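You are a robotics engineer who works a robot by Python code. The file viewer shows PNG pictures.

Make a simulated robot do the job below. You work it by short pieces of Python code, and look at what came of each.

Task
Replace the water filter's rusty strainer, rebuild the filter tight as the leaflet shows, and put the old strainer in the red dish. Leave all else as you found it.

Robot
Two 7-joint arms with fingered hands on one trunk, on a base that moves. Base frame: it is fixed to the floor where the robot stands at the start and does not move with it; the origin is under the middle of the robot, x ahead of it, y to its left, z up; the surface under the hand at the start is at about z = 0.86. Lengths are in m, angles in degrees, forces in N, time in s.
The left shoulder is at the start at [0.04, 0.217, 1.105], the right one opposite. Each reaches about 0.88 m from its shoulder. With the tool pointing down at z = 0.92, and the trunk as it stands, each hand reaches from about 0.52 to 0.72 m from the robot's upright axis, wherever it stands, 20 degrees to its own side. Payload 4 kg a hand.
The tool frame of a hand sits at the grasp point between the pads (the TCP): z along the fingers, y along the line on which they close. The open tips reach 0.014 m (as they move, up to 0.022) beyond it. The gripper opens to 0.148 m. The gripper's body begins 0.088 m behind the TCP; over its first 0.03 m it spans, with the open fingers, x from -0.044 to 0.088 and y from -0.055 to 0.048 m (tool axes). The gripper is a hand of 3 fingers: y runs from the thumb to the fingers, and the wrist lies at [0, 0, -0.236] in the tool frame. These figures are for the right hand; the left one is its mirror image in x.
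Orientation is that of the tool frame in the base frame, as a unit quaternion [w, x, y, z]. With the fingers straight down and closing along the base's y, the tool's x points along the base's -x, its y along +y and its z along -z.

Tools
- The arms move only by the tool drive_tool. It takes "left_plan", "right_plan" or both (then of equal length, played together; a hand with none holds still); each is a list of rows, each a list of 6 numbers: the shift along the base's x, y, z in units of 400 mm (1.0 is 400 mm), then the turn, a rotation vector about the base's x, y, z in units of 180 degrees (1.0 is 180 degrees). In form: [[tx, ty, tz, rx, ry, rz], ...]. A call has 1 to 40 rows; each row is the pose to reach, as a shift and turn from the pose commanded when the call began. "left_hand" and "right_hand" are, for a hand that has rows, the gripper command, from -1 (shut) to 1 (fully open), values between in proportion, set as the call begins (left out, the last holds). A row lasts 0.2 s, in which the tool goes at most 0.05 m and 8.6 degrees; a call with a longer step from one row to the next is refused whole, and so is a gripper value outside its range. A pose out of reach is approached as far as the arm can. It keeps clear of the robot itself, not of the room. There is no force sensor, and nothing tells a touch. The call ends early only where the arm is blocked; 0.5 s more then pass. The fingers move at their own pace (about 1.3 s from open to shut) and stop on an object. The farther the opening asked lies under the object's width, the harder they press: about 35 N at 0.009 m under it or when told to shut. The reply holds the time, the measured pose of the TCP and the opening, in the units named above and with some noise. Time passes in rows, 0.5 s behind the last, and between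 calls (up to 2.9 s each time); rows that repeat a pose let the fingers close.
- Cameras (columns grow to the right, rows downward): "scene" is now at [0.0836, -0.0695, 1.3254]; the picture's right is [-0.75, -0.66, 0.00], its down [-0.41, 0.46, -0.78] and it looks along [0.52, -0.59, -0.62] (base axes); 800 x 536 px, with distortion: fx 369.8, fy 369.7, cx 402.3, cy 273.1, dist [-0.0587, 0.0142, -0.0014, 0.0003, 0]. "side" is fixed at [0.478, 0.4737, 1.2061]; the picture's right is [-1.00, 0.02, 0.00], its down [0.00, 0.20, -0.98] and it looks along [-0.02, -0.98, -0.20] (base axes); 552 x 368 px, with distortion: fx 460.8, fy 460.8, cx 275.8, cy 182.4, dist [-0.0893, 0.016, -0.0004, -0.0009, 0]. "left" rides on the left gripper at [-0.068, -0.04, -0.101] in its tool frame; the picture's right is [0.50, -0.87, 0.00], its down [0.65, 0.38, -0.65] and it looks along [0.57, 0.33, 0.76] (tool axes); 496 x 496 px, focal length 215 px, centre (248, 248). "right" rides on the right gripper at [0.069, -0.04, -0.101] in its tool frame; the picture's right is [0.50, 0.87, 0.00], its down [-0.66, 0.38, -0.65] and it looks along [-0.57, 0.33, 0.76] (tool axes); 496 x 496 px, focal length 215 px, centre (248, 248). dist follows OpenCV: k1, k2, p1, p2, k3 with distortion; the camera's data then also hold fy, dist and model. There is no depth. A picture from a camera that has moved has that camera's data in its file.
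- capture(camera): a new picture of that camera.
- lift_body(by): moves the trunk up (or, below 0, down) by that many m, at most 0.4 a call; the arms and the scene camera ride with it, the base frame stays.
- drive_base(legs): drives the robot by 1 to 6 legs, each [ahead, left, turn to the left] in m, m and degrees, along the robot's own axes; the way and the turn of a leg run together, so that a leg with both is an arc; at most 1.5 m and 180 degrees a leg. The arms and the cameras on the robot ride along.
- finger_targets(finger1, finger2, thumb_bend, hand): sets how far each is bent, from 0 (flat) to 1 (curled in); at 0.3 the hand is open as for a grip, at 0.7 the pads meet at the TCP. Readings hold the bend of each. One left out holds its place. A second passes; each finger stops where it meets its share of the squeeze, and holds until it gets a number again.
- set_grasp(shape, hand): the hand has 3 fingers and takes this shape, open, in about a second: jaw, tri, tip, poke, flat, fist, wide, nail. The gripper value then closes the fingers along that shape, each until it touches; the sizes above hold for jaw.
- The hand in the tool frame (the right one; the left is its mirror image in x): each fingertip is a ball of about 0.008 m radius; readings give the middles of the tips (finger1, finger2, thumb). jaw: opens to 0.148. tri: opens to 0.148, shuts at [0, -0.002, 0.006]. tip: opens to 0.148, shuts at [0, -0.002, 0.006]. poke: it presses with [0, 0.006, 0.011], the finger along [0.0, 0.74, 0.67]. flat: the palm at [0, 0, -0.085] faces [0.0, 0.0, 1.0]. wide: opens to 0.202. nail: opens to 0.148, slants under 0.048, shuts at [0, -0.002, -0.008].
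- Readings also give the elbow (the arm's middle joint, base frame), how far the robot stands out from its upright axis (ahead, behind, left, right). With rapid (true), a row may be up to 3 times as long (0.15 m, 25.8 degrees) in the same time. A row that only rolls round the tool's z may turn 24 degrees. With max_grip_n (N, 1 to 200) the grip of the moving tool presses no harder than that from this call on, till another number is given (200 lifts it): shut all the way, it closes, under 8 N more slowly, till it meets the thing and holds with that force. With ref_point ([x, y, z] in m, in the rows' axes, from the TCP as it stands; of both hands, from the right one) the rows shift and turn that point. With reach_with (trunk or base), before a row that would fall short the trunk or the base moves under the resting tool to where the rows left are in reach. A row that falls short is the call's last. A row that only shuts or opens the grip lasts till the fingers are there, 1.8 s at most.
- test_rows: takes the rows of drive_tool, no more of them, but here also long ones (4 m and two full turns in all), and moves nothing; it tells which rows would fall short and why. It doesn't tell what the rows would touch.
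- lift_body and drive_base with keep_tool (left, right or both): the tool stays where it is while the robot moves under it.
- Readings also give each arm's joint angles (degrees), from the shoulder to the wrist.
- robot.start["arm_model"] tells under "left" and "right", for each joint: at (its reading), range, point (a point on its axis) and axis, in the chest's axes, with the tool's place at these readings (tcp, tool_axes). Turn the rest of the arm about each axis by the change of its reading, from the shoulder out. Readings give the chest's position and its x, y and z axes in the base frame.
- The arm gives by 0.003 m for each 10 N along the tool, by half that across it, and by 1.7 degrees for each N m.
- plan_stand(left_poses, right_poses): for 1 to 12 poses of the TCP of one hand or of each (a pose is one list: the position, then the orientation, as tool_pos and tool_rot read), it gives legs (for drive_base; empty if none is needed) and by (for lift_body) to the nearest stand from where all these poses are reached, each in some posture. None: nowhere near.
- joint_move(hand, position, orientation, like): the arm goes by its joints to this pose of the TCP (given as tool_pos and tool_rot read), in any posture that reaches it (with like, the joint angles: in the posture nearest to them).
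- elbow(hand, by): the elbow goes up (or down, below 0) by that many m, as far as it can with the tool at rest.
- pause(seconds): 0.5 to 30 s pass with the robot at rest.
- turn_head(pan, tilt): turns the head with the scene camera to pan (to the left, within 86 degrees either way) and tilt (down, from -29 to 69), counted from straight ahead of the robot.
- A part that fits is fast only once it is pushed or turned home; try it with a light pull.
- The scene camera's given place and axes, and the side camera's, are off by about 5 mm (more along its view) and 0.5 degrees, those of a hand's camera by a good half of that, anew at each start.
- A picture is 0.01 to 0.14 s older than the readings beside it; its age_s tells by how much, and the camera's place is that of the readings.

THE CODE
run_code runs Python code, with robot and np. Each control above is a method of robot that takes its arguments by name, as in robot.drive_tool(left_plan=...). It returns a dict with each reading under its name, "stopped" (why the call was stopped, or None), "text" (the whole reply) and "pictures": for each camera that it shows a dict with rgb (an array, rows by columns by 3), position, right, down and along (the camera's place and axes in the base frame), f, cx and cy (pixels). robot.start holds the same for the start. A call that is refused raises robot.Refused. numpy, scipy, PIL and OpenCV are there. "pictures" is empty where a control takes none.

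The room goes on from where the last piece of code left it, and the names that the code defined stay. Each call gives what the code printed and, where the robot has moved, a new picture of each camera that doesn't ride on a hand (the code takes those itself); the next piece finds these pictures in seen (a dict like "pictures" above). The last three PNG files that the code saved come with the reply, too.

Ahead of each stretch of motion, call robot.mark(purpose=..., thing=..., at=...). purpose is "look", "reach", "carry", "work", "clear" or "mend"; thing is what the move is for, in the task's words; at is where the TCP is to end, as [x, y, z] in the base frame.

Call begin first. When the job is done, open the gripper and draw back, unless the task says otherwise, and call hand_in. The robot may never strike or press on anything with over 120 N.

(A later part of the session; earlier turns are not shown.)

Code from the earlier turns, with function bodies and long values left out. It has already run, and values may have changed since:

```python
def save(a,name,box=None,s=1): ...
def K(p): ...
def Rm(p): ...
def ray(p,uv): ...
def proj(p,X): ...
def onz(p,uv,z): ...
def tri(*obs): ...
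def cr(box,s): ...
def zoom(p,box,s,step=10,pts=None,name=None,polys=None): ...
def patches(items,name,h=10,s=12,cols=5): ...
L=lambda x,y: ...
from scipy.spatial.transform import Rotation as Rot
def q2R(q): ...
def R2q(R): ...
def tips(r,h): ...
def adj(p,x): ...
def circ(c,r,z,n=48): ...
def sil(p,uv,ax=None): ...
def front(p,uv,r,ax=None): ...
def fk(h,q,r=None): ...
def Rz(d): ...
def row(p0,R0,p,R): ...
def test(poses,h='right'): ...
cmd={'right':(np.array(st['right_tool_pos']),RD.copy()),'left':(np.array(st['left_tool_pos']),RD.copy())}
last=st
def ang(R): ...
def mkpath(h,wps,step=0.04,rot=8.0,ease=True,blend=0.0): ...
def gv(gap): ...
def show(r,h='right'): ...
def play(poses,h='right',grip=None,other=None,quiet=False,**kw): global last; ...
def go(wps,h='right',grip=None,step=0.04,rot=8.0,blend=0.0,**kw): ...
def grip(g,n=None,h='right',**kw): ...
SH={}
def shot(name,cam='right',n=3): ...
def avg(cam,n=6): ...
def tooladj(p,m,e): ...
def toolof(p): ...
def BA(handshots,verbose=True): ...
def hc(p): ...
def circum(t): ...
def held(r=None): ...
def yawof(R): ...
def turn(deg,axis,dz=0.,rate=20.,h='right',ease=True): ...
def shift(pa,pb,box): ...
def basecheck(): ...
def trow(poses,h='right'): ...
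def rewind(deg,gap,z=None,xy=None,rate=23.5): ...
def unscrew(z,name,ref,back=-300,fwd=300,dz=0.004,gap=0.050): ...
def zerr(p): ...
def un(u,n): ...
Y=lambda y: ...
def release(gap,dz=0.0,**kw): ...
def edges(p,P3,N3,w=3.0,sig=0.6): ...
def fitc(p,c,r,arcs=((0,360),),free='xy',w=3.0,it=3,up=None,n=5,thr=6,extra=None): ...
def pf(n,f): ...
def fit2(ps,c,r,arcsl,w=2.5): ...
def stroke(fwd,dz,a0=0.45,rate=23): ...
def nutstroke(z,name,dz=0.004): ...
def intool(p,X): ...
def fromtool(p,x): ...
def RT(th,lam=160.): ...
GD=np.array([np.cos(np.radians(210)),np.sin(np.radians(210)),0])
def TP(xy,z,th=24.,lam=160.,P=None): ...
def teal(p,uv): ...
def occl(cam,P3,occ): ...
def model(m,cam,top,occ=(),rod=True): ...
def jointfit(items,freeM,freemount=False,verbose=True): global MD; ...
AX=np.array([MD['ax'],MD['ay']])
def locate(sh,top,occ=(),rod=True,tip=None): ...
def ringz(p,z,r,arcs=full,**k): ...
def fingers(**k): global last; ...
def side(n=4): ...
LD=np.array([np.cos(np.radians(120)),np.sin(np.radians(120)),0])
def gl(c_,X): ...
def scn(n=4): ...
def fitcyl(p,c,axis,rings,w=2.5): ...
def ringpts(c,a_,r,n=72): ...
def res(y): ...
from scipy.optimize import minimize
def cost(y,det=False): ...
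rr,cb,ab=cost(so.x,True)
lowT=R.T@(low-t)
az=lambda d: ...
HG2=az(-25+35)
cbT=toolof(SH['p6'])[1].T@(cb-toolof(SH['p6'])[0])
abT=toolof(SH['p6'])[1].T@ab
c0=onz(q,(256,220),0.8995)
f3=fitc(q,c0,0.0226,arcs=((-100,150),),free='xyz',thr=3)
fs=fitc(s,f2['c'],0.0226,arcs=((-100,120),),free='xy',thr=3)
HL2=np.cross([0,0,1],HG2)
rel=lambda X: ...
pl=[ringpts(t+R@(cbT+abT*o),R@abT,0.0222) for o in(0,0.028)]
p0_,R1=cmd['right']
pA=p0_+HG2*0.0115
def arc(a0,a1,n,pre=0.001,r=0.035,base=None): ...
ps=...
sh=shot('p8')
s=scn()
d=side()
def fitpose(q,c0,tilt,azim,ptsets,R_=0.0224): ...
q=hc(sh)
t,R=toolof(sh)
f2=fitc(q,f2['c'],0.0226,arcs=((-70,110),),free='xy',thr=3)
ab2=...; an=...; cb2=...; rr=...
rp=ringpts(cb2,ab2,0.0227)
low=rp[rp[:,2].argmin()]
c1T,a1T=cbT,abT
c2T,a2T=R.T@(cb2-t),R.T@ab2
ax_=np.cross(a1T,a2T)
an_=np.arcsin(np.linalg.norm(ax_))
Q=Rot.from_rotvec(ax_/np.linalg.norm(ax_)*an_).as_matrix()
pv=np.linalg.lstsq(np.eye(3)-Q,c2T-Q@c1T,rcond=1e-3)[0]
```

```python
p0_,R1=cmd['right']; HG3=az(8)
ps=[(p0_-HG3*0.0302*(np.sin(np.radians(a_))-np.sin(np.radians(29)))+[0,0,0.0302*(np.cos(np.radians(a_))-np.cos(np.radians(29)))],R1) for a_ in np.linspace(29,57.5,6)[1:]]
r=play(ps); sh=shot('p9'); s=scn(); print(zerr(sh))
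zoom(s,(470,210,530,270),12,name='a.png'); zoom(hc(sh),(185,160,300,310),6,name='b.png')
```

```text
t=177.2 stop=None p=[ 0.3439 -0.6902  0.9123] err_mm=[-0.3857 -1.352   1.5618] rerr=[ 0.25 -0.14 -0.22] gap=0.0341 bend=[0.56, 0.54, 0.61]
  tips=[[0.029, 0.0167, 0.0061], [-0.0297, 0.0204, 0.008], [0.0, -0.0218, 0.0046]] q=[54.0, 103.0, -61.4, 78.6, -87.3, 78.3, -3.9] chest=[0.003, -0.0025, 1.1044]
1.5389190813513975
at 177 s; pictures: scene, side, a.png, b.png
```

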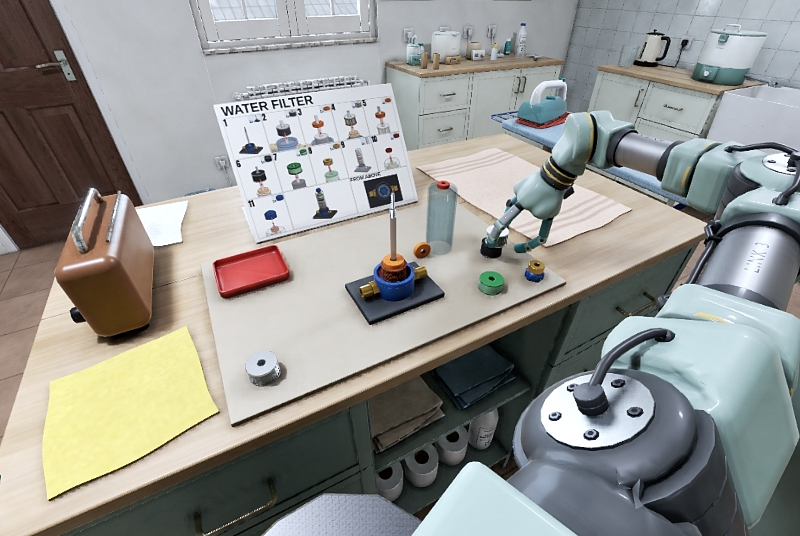

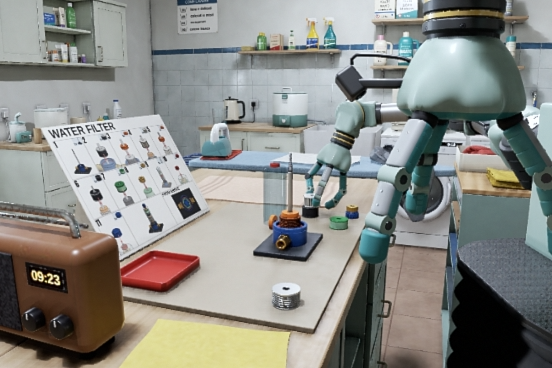

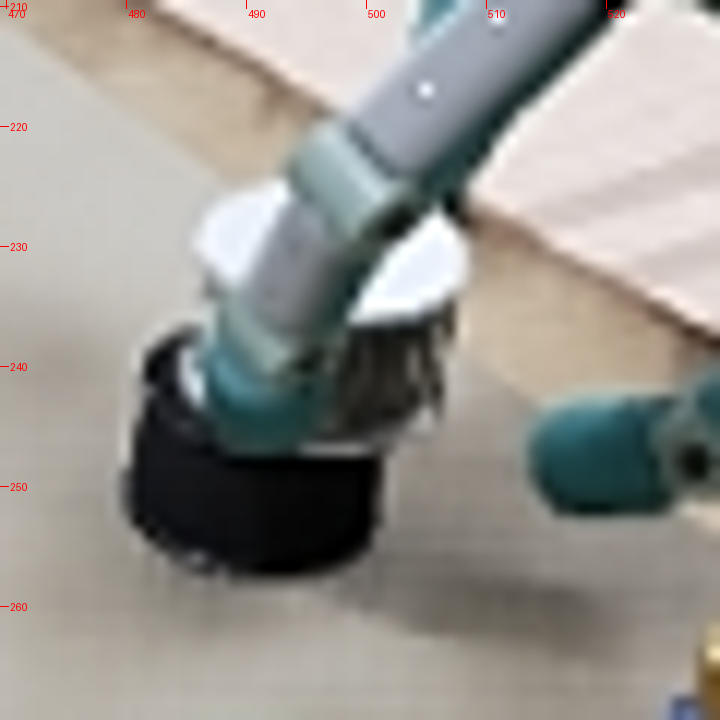

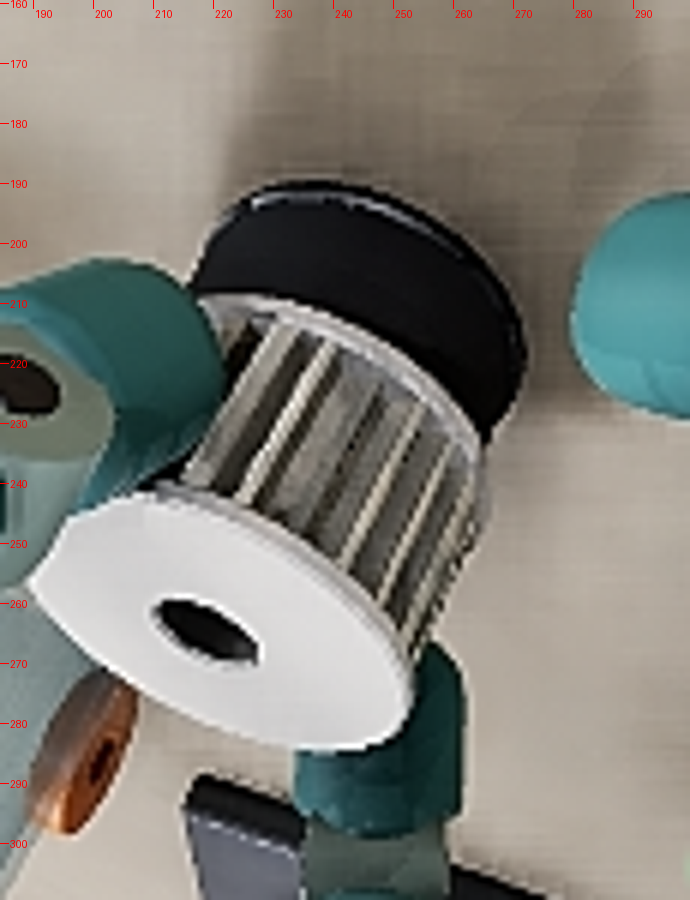

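```python
robot.mark(purpose='clear',thing='pleated cartridge',at=list(cmd['right'][0]+[0,0,0.06]))
release(0.070,0.0005); sh=shot('p10'); show(last)
PQ=0.0125*GD+[0,0,0.002]; KS=np.array([0.4284,-0.4426])
def TQ(xy,z,th=27.,lam=160.,P=None): return TP(xy,z,th,lam,PQ if P is None else P)
robot.mark(purpose='reach',thing='old strainer with its seal',at=list(TQ(KS,0.9353)[0]))
p0_,R1=cmd['right']
wp=[(p0_+[0,0,0.10],RT(24,190)),(np.array([0.345,-0.60,1.09]),RT(25,175)),(np.array([0.385,-0.49,1.115]),RT(27,162)),TQ(KS,1.115),TQ(KS,0.968)+(0.03,)]
ps=mkpath('right',wp,step=0.04,blend=0.7); t=trow(ps); print(t); assert 'every row' in t
r=play(ps,max_grip_n=16); q=shot('o1'); d=side(); basecheck()
c_=locate(q,0.9515); print('pinch point',c_['t']+c_['R']@PQ,AX)
zoom(d,(255,120,365,265),7,name='b.png'); save(np.hstack([sh['rgb'][100:440,110:350],q['rgb'][100:440,110:350]]),'a.png',s=3)
```

```text
t=178.6 stop=None p=[ 0.3442 -0.6897  0.9119] err_mm=[-0.0857 -0.852   0.6618] rerr=[ 0.21 -0.04 -0.22] gap=0.0703 bend=[0.51, 0.51, 0.51]
  tips=[[0.0384, 0.0212, 0.0055], [-0.0379, 0.022, 0.0058], [-0.0004, -0.0419, 0.0057]] q=[53.9, 103.0, -61.2, 78.7, -87.5, 78.3, -3.6] chest=[0.0031, -0.0026, 1.1044]
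every row is in reach
right fingertips at the last pose, as now bent (base frame): [[0.381, -0.426, 0.939], [0.45, -0.41, 0.969], [0.423, -0.48, 0.968]]
t=182.5 stop=None p=[ 0.417  -0.4384  0.964 ] err_mm=[-0.0809  0.0802 -0.1071] rerr=[ 0.1  -0.04 -0.07] gap=0.0703 bend=[0.51, 0.51, 0.51]
  tips=[[0.0367, 0.0218, 0.0068], [-0.0379, 0.022, 0.0058], [-0.0004, -0.0419, 0.0057]] q=[-12.4, 104.8, 17.0, 129.8, -126.4, 86.1, 103.1] chest=[0.0036, -0.001, 1.1049]
base shift px side [ 0.19 -0.04] [ 0.13 -0.16] scene [0.65 0.38] [0.72 0.05] [0.06 0.72] ref [ 1.34 -0.47]
   n 105 med 0.16 d [ 1.6 -0.9 -0. ] [-0.03 -0.07 -0.05] true-cmd [1.9 1.1 1.7] tip None
pinch point [ 0.4303 -0.4415  0.9697] [ 0.4281 -0.4421]
at 182 s; pictures: scene, side, b.png, a.png
```

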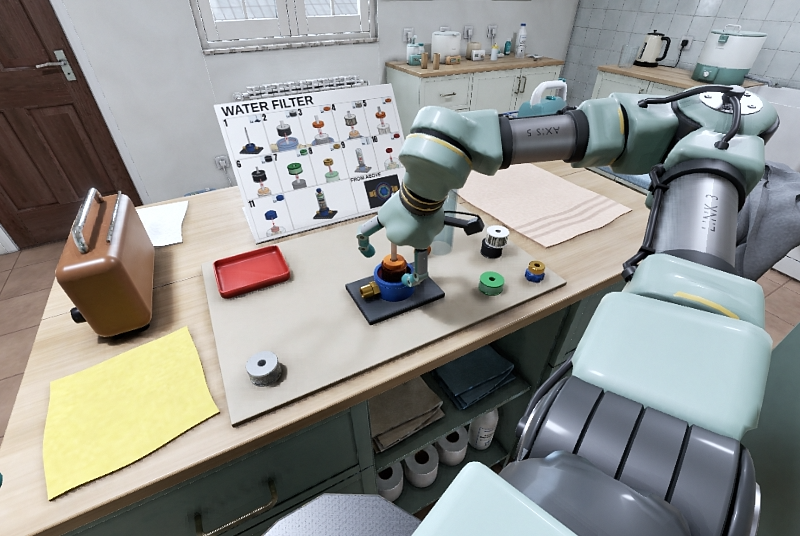

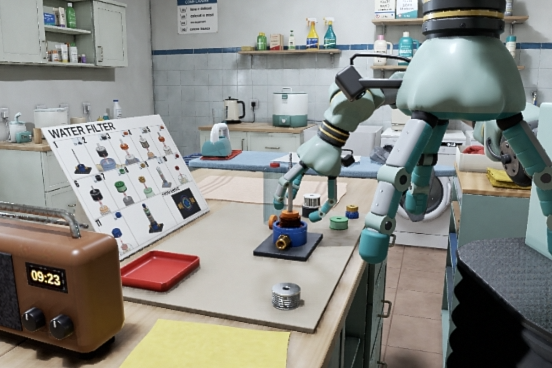

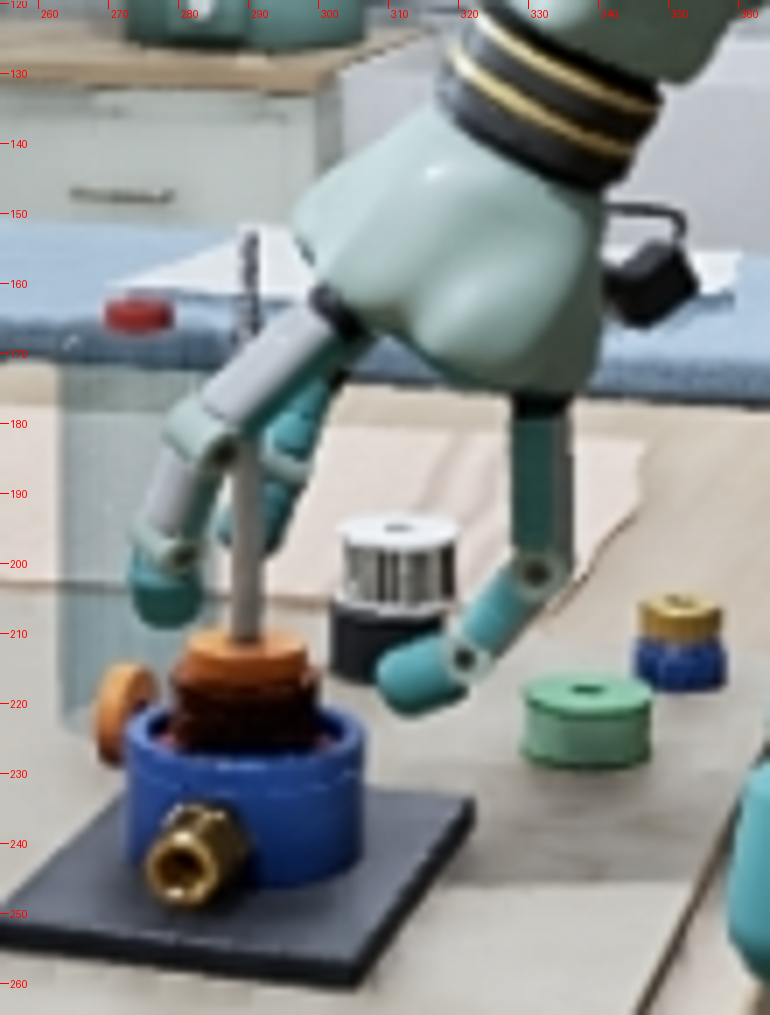

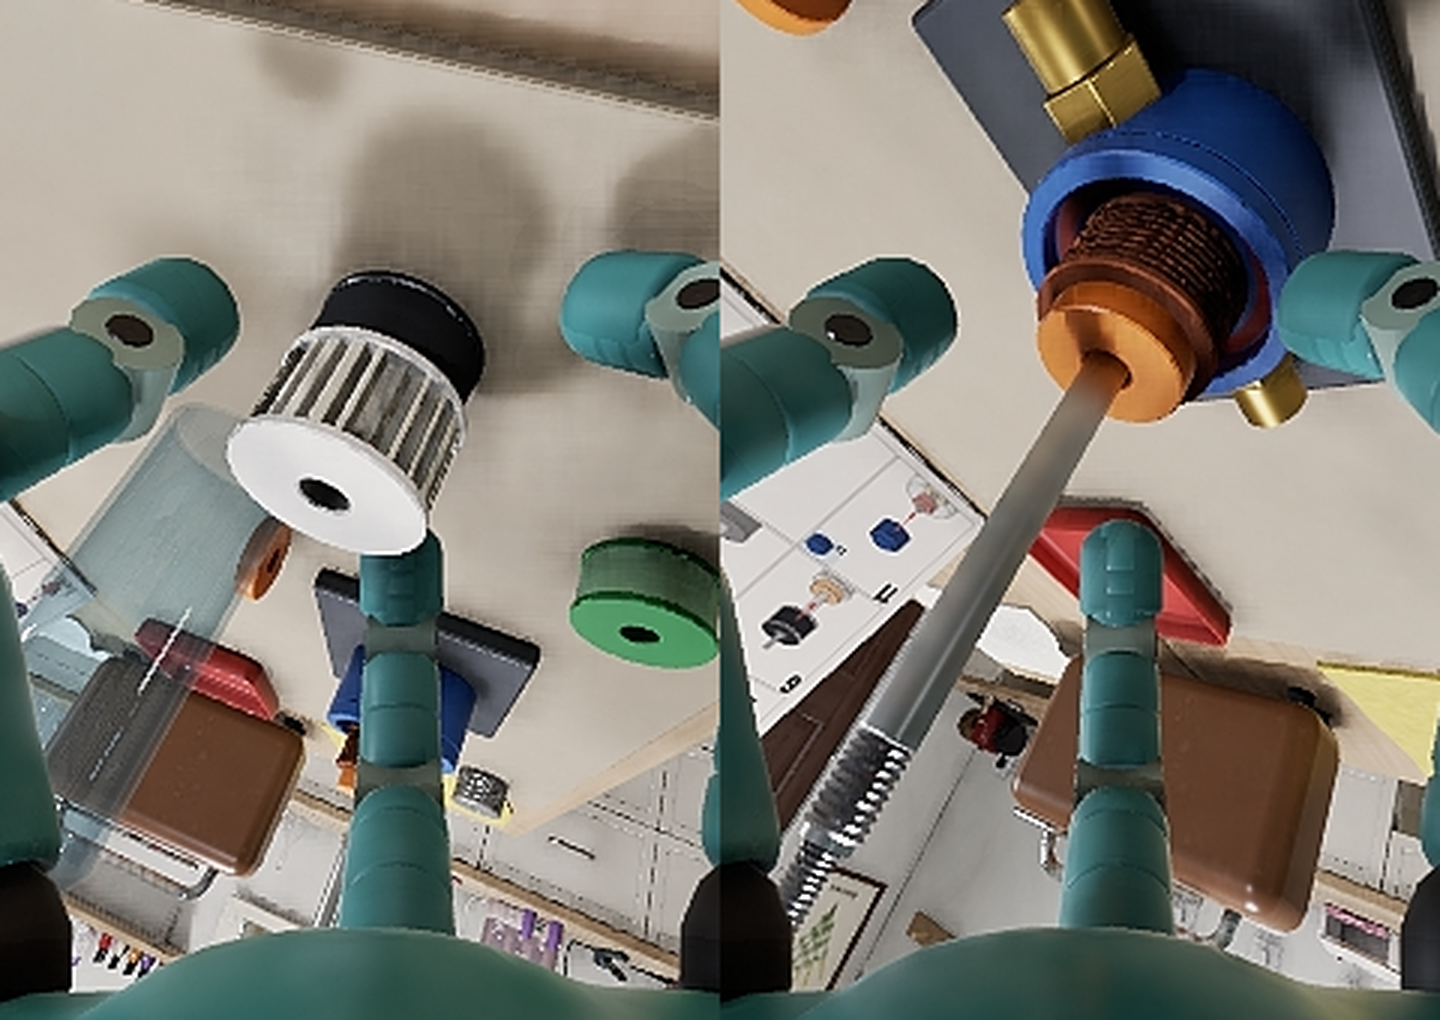

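```python
KS=KS+[-0.0019,-0.0006]
r=go([TQ(KS,0.962),TQ(KS,0.9355)],step=0.014); p=shot('o2'); c_=locate(p,0.9515); print('pinch point',c_['t']+c_['R']@PQ,AX)
r=fingers(finger2=0.625,thumb_bend=0.588); q=shot('o3'); c_=locate(q,0.9515); print('rod',gl(c_,[*AX,0.937]))
d=side(); zoom(d,(255,130,365,265),7,name='b.png'); basecheck()
save(np.hstack([p['rgb'][150:380,130:330],q['rgb'][150:380,130:330]]),'a.png',s=3.6)
```

```text
t=183.6 stop=None p=[ 0.4138 -0.4386  0.9318] err_mm=[-1.3809  0.4802  0.1929] rerr=[ 0.09  0.07 -0.08] gap=0.0703 bend=[0.51, 0.51, 0.51]
  tips=[[0.0367, 0.0218, 0.0068], [-0.0379, 0.022, 0.0058], [-0.0004, -0.0419, 0.0057]] q=[-15.7, 102.5, 15.0, 131.4, -131.5, 83.8, 106.4] chest=[0.0036, -0.001, 1.1049]
   n 98 med 0.2 d [ 1.4  0.  -0. ] [-0.05 -0.01  0.04] true-cmd [0.2 1.  0.5] tip None
pinch point [ 0.4267 -0.4423  0.936 ] [ 0.4281 -0.4421]
t=185.0 stop=None p=[ 0.4132 -0.439   0.9317] err_mm=[-1.9809  0.0802  0.0929] rerr=[ 0.12 -0.05 -0.18] gap=0.0488 bend=[0.51, 0.56, 0.59]
  tips=[[0.0367, 0.0218, 0.0068], [-0.0278, 0.0172, 0.0074], [0.001, -0.0305, 0.0063]] q=[-15.6, 102.5, 15.1, 131.4, -131.5, 83.8, 106.3] chest=[0.0036, -0.0012, 1.1049]
   n 92 med 0.14 d [ 1.4  0.2 -0.3] [-0.   -0.02  0.05] true-cmd [0.6 0.8 0.9] tip None
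rod [13.5  0.6  1.9]
base shift px side [ 0.18 -0.05] [ 0.31 -0.18] scene [0.67 0.41] [0.6  0.03] [0.12 0.74] ref [ 2.05 -0.63]
at 185 s; pictures: scene, side, b.png, a.png
```

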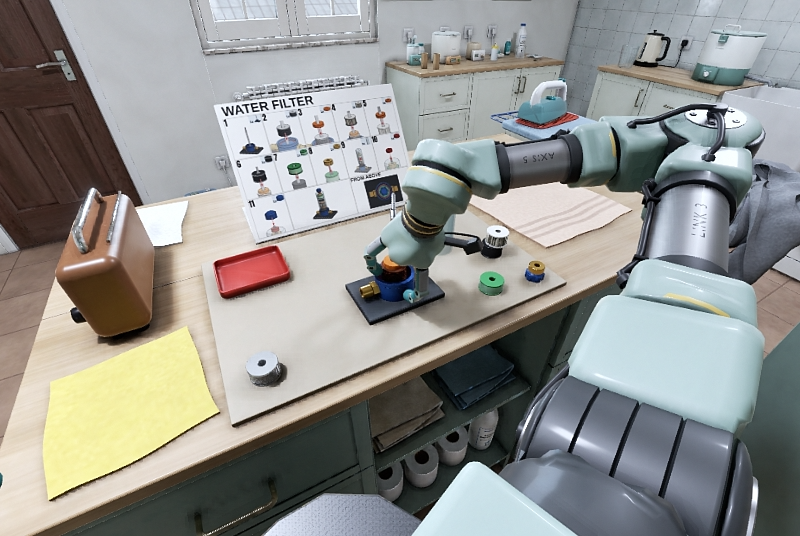

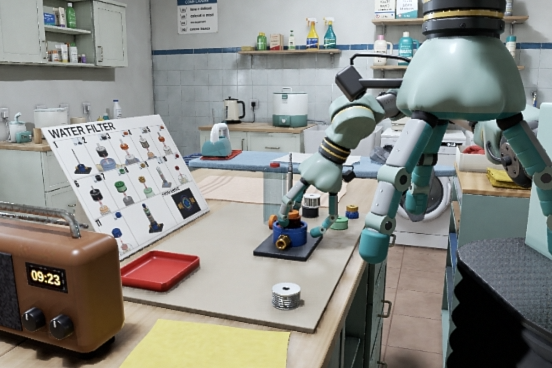

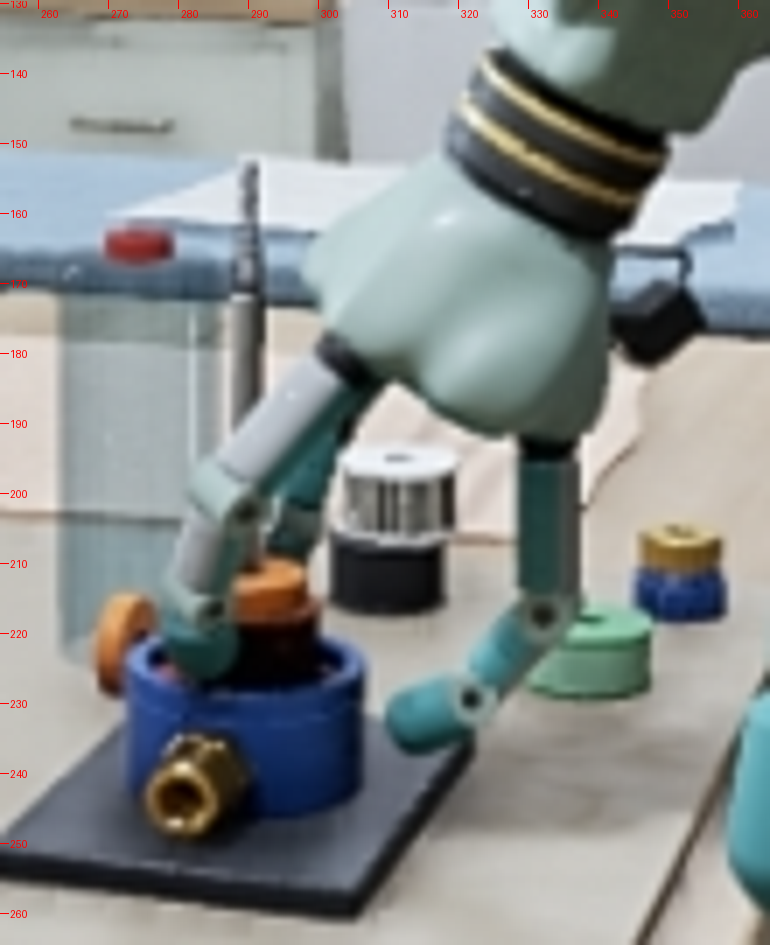

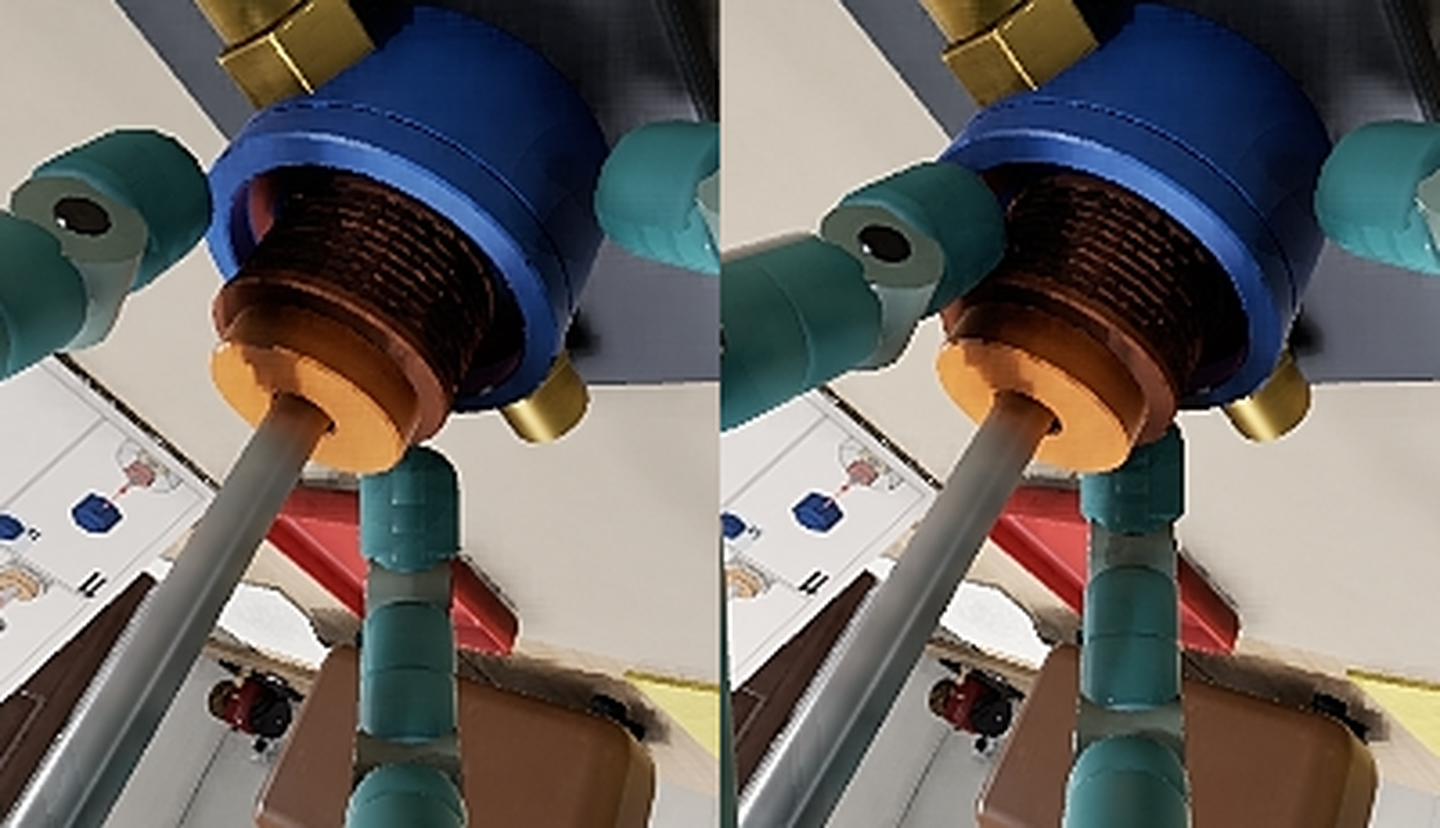

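```python
robot.mark(purpose='carry',thing='old strainer with its seal, up the rod',at=list(TQ(KS,1.02,6)[0]))
KS2=KS+[0.0005,0.0]
r=go([TQ(KS2,0.95)+(0.007,),TQ(KS2,0.992)],step=0.014); q=shot('o4')
c_=locate(q,1.01,occ=[(AX,0.023,0.972,1.01)]); f=fitc(c_,[*AX,1.008],0.018,free='xyz'); pf('seal',f); print(gl(c_,f['c']),'before',gl(locate(SH['o3'],0.9515),[*AX,0.9515]))
d=side(); zoom(d,(255,110,365,255),7,name='b.png'); basecheck(); zoom(c_,(130,110,330,350),4,name='a.png',polys=[(f['poly'],(255,0,255))])
```

```text
t=186.9 stop=None p=[ 0.4146 -0.4391  0.9871] err_mm=[-1.0809 -0.0198 -1.0071] rerr=[ 0.09  0.07 -0.08] gap=0.0482 bend=[0.51, 0.56, 0.58]
  tips=[[0.0367, 0.0218, 0.0068], [-0.0289, 0.0182, 0.0085], [0.001, -0.0305, 0.0063]] q=[-9.1, 105.2, 18.4, 128.8, -123.8, 89.8, 99.4] chest=[0.0036, -0.0016, 1.1041]
   n 69 med 0.13 d [ 1.9 -0.4  0.1] [ 0.05 -0.16  0.  ] true-cmd [-0.2  0.1 -0.3] tip None
seal [ 0.4282 -0.4412  1.0047] 0.018 med 0.17 67
   n 92 med 0.14 d [ 1.4  0.2 -0.3] [-0.   -0.02  0.05] true-cmd [0.6 0.8 0.9] tip None
[19.   2.3 -9.3] before [ 20.1   0.7 -11. ]
base shift px side [ 0.24 -0.03] [ 0.17 -0.12] scene [ 0.36 -0.06] [ 0.57 -0.08] [-0.14  0.5 ] ref [ 1.38 -0.61]
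at 187 s; pictures: scene, side, b.png, a.png
```

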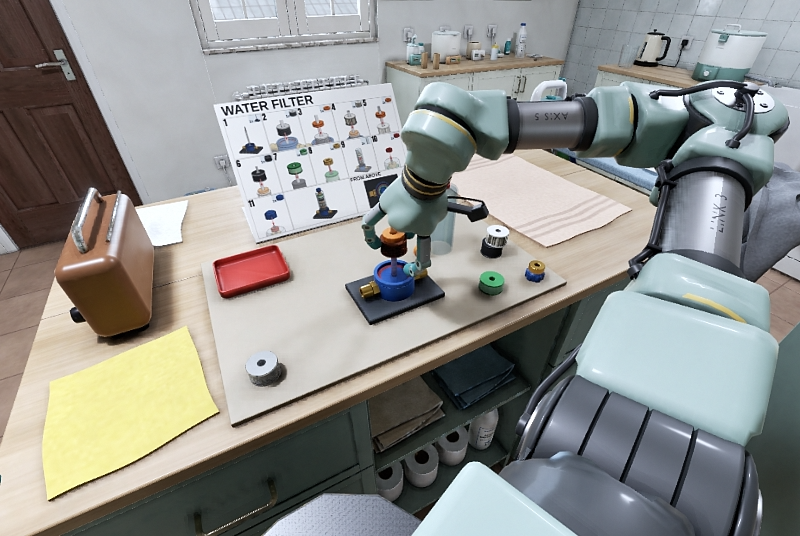

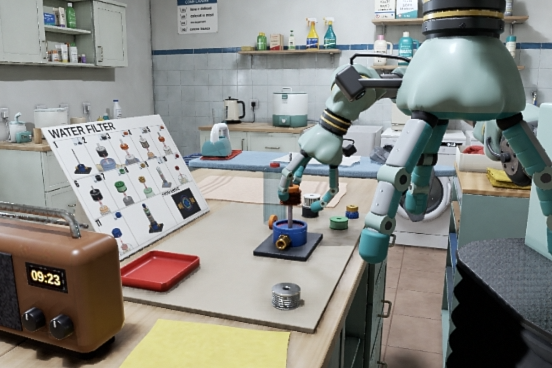

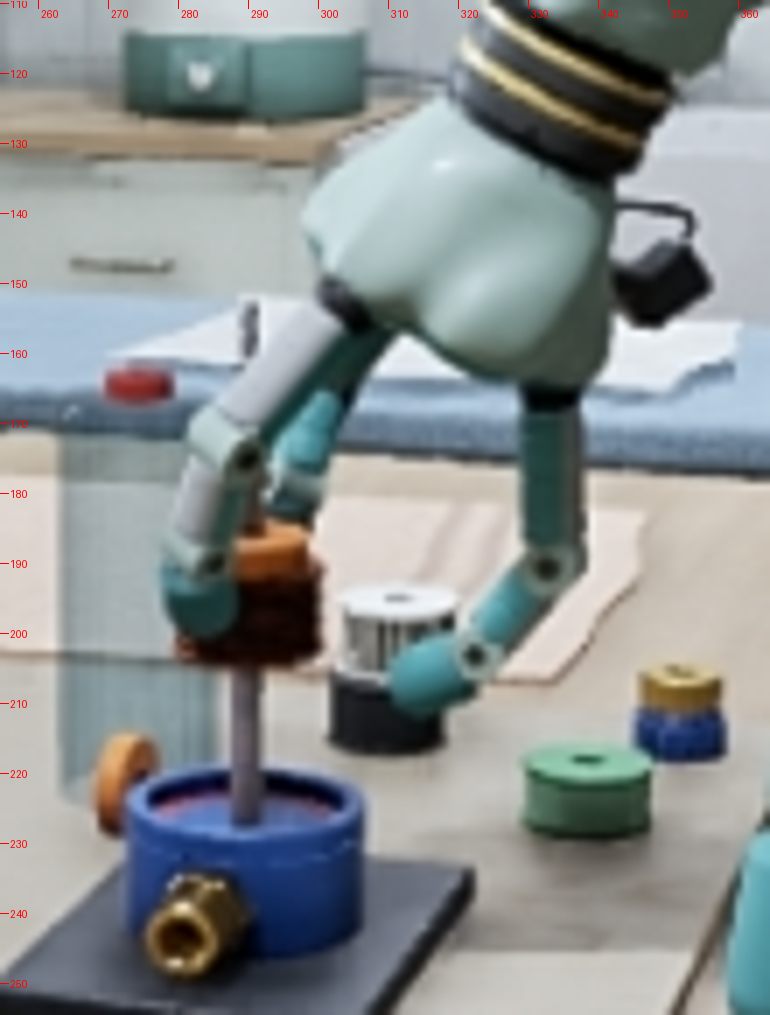

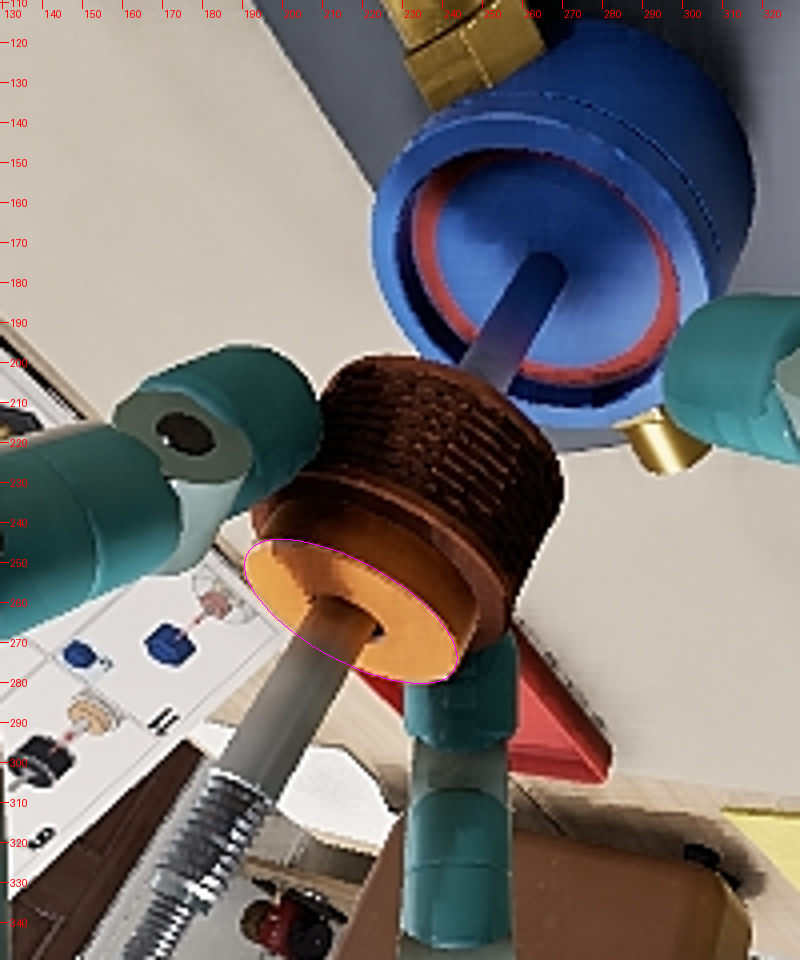

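```python
r=go([TQ(KS2,0.999,22),TQ(KS2,1.007,11)],step=0.01,rot=6); p=shot('o5')
r=fingers(finger1=0.715); q=shot('o6')
for k in('o5','o6'):
    c_=locate(SH[k],1.025,occ=[(AX,0.023,0.985,1.025)]); f=fitc(c_,[*AX,1.0197],0.018,free='xyz'); pf('seal',f); print(gl(c_,f['c']),'rod',gl(c_,[*AX,1.007]))
d=side(); zoom(d,(255,100,365,245),7,name='b.png'); basecheck()
save(np.hstack([p['rgb'][150:380,130:330],q['rgb'][150:380,130:330]]),'a.png',s=3.6)
```

```text
t=188.2 stop=None p=[ 0.4137 -0.4406  1.0055] err_mm=[-1.411  -1.7272 -1.0781] rerr=[0.4  0.02 0.06] gap=0.0482 bend=[0.51, 0.56, 0.58]
  tips=[[0.0367, 0.0218, 0.0068], [-0.0289, 0.0182, 0.0085], [0.001, -0.0305, 0.0063]] q=[-17.0, 115.0, 23.0, 113.3, -102.5, 92.4, 84.7] chest=[0.0044, -0.0014, 1.1047]
t=189.6 stop=None p=[ 0.4144 -0.4393  1.0076] err_mm=[-0.711  -0.4272  1.0219] rerr=[0.39 0.03 0.17] gap=0.0337 bend=[0.6, 0.56, 0.57]
  tips=[[0.0208, 0.0122, 0.0092], [-0.0275, 0.0166, 0.008], [0.0, -0.0317, 0.0057]] q=[-16.9, 115.0, 23.1, 113.3, -102.5, 92.4, 84.7] chest=[0.0035, -0.0011, 1.1033]
   n 69 med 0.12 d [ 0.8  0.1 -0.4] [-0.05 -0.13  0.02] true-cmd [ 0.4  0.4 -0.4] tip None
seal [ 0.4292 -0.4407  1.0187] 0.018 med 0.28 72
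[15.8  2.7 -9.6] rod [13.   0.9  1.8]
   n 61 med 0.12 d [ 0.3  0.2 -0.3] [ 0.03 -0.03  0.06] true-cmd [-0.3  0.8  0.5] tip None
seal [ 0.4273 -0.4419  1.0199] 0.018 med 0.17 72
[ 15.3   0.8 -10.1] rod [13.6  0.8  2.8]
base shift px side [ 0.24 -0.06] [ 0.2  -0.15] scene [0.54 0.12] [ 0.67 -0.09] [0.05 0.5 ] ref [ 1.12 -0.59]
at 190 s; pictures: scene, side, b.png, a.png
```

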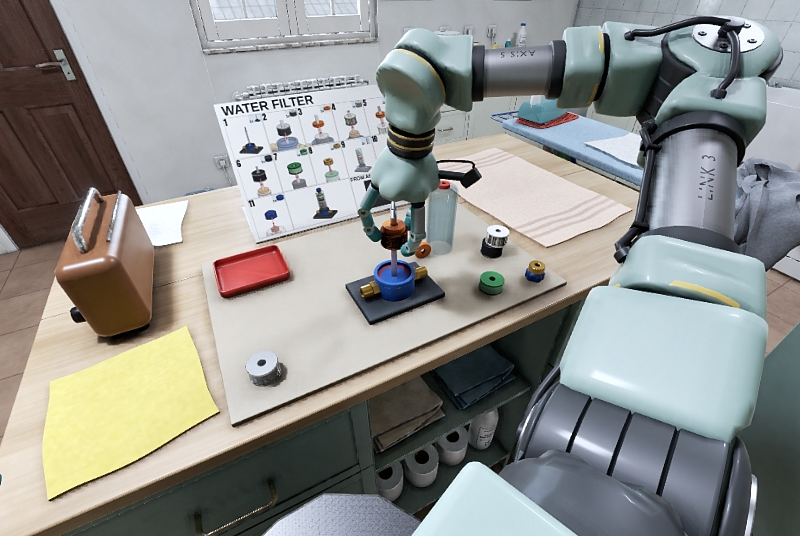

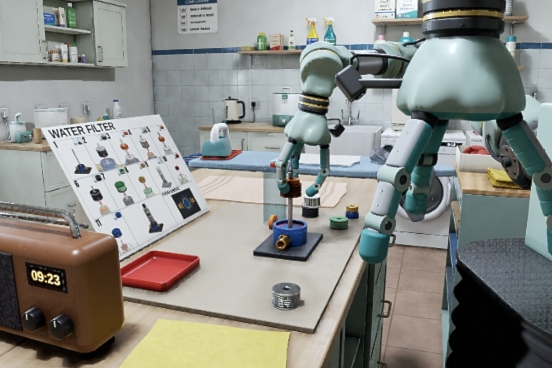

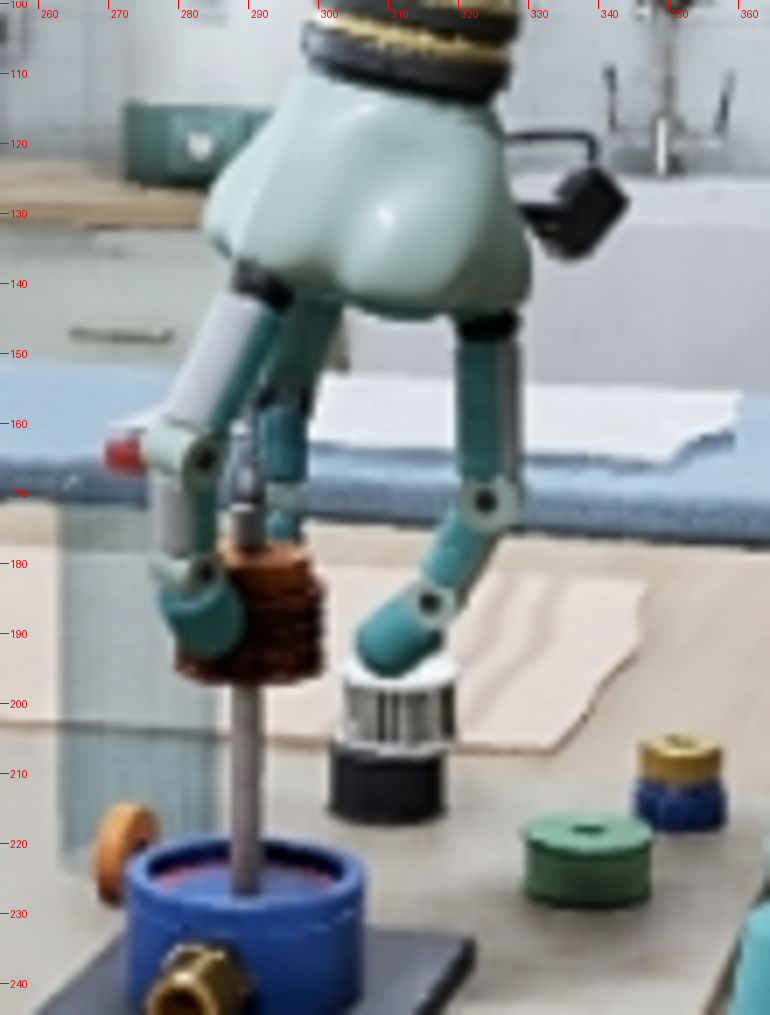

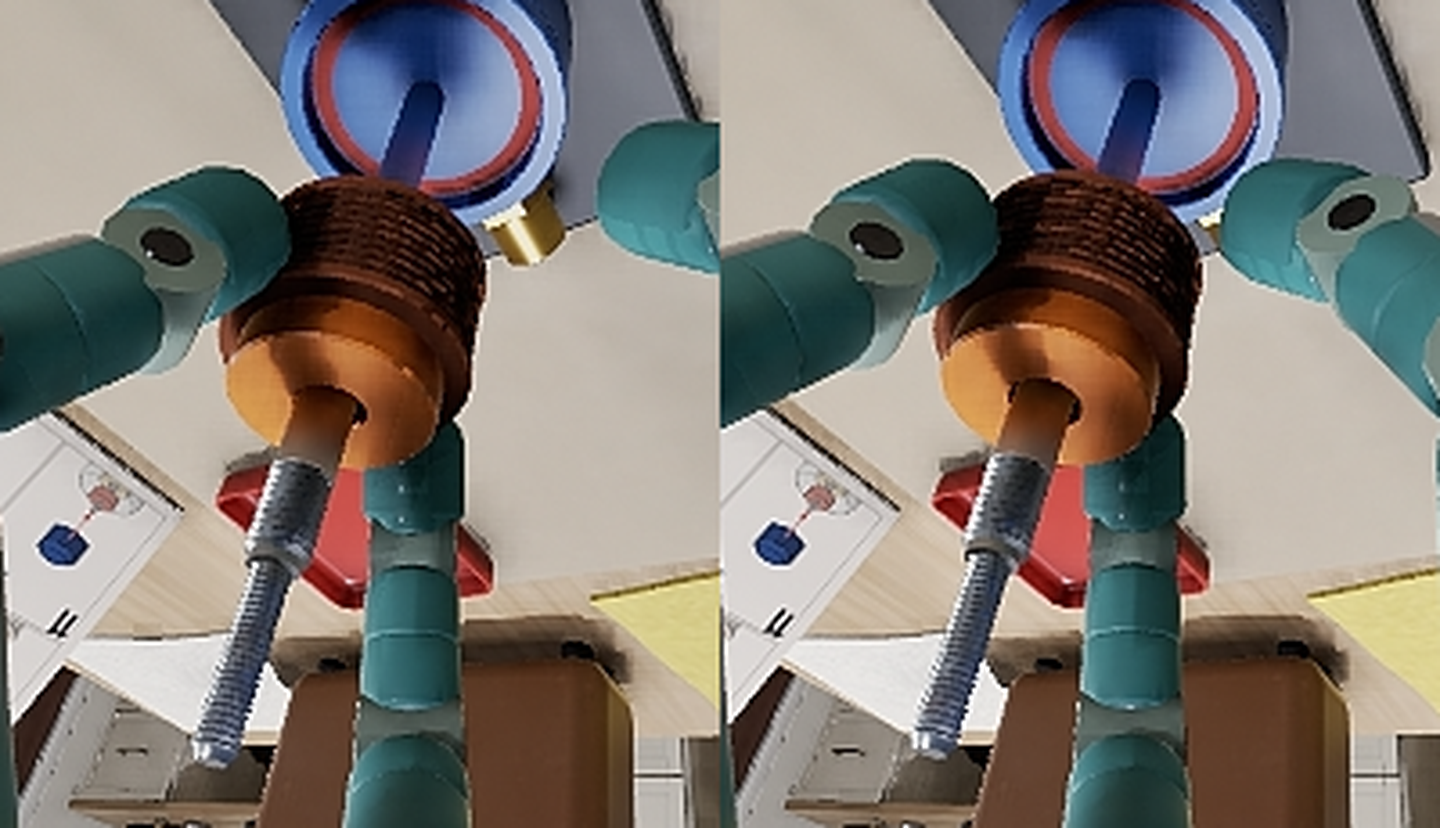

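```python
print(last['text']); q=shot('o7'); d=side()
save(np.hstack([SH['o6']['rgb'][150:380,130:380],q['rgb'][150:380,130:380]]),'a.png',s=3); zoom(d,(265,150,345,215),10,name='b.png')
```

```text
t: 189.6
left_tool_pos: [0.3288, 0.1215, 1.0908]
left_tool_rot: [-0.002, -0.002, 1.0, 0.002]
left_finger_gap: 0.1478
left_shape: jaw
left_bend: [0.3, 0.3, 0.3]
left_fingertips: [[-0.071, 0.0418, 0.0057], [0.0715, 0.0411, 0.0063], [0.0007, -0.0816, 0.006]]
left_joint angles: [123.8, 34.4, -84.4, 121.6, -92.6, 117.4, -38.9]
left_elbow: [0.3041, 0.398, 1.2835]
right_tool_pos: [0.4144, -0.4393, 1.0076]
right_tool_rot: [0.087, -0.088, 0.992, -0.037]
right_finger_gap: 0.0337
right_shape: fingers
right_bend: [0.6, 0.56, 0.57]
right_fingertips: [[0.0208, 0.0122, 0.0092], [-0.0275, 0.0166, 0.008], [0.0, -0.0317, 0.0057]]
right_joint angles: [-16.9, 115.0, 23.1, 113.3, -102.5, 92.4, 84.7]
right_elbow: [0.1127, -0.5456, 1.2552]
trunk travel left (down, up): [-0.275, 0.231]
robot x, y, heading: [0.0, -0.0037, 0.2]
stands out: [0.465, 0.276, 0.461, 0.623]
chest position: [0.0035, -0.0011, 1.1033]
chest axes: [[1.0, 0.0, -0.0038], [0.0, 1.0, 0.0012], [0.0038, -0.0012, 1.0]]
head pan, tilt: [-48.4, 38.1]
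at 190 s; pictures: a.png, b.png
```

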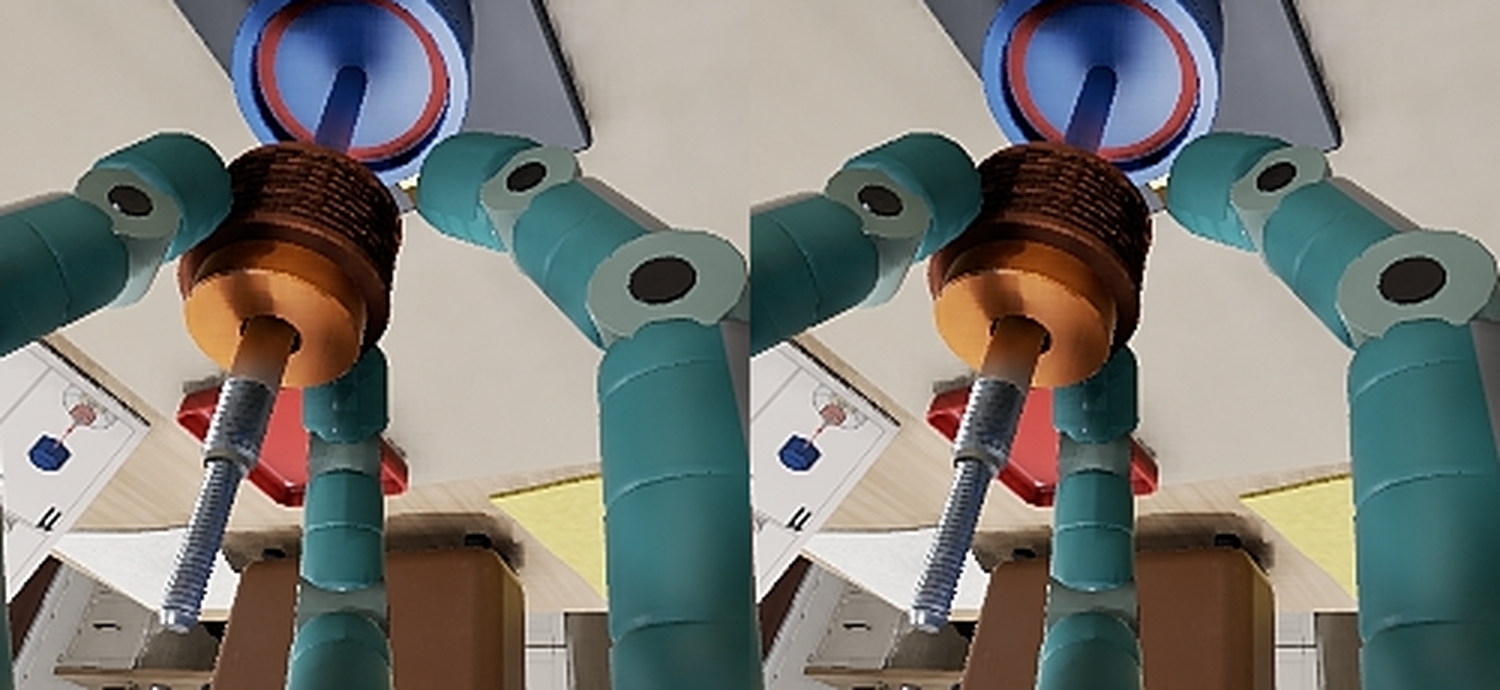

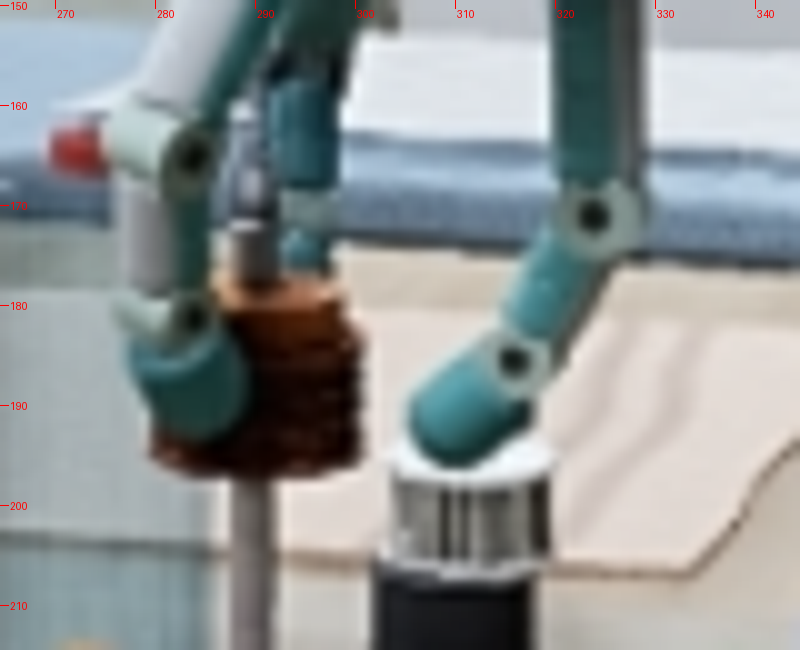

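```python
r=fingers(finger1=0.74); q=shot('o8'); d=side()
save(np.hstack([SH['o6']['rgb'][150:380,130:380],q['rgb'][150:380,130:380]]),'a.png',s=3); zoom(d,(265,150,345,215),10,name='b.png')
```

```text
t=190.7 stop=None p=[ 0.4129 -0.4387  1.0064] err_mm=[-2.211   0.1728 -0.1781] rerr=[0.28 0.02 0.16] gap=0.0239 bend=[0.66, 0.55, 0.59]
  tips=[[0.0123, 0.0082, 0.0069], [-0.0302, 0.0163, 0.0081], [0.0004, -0.0302, 0.0061]] q=[-16.9, 115.1, 23.0, 113.3, -102.5, 92.4, 84.7] chest=[0.0031, -0.0015, 1.1033]
at 191 s; pictures: scene, side, a.png, b.png
```

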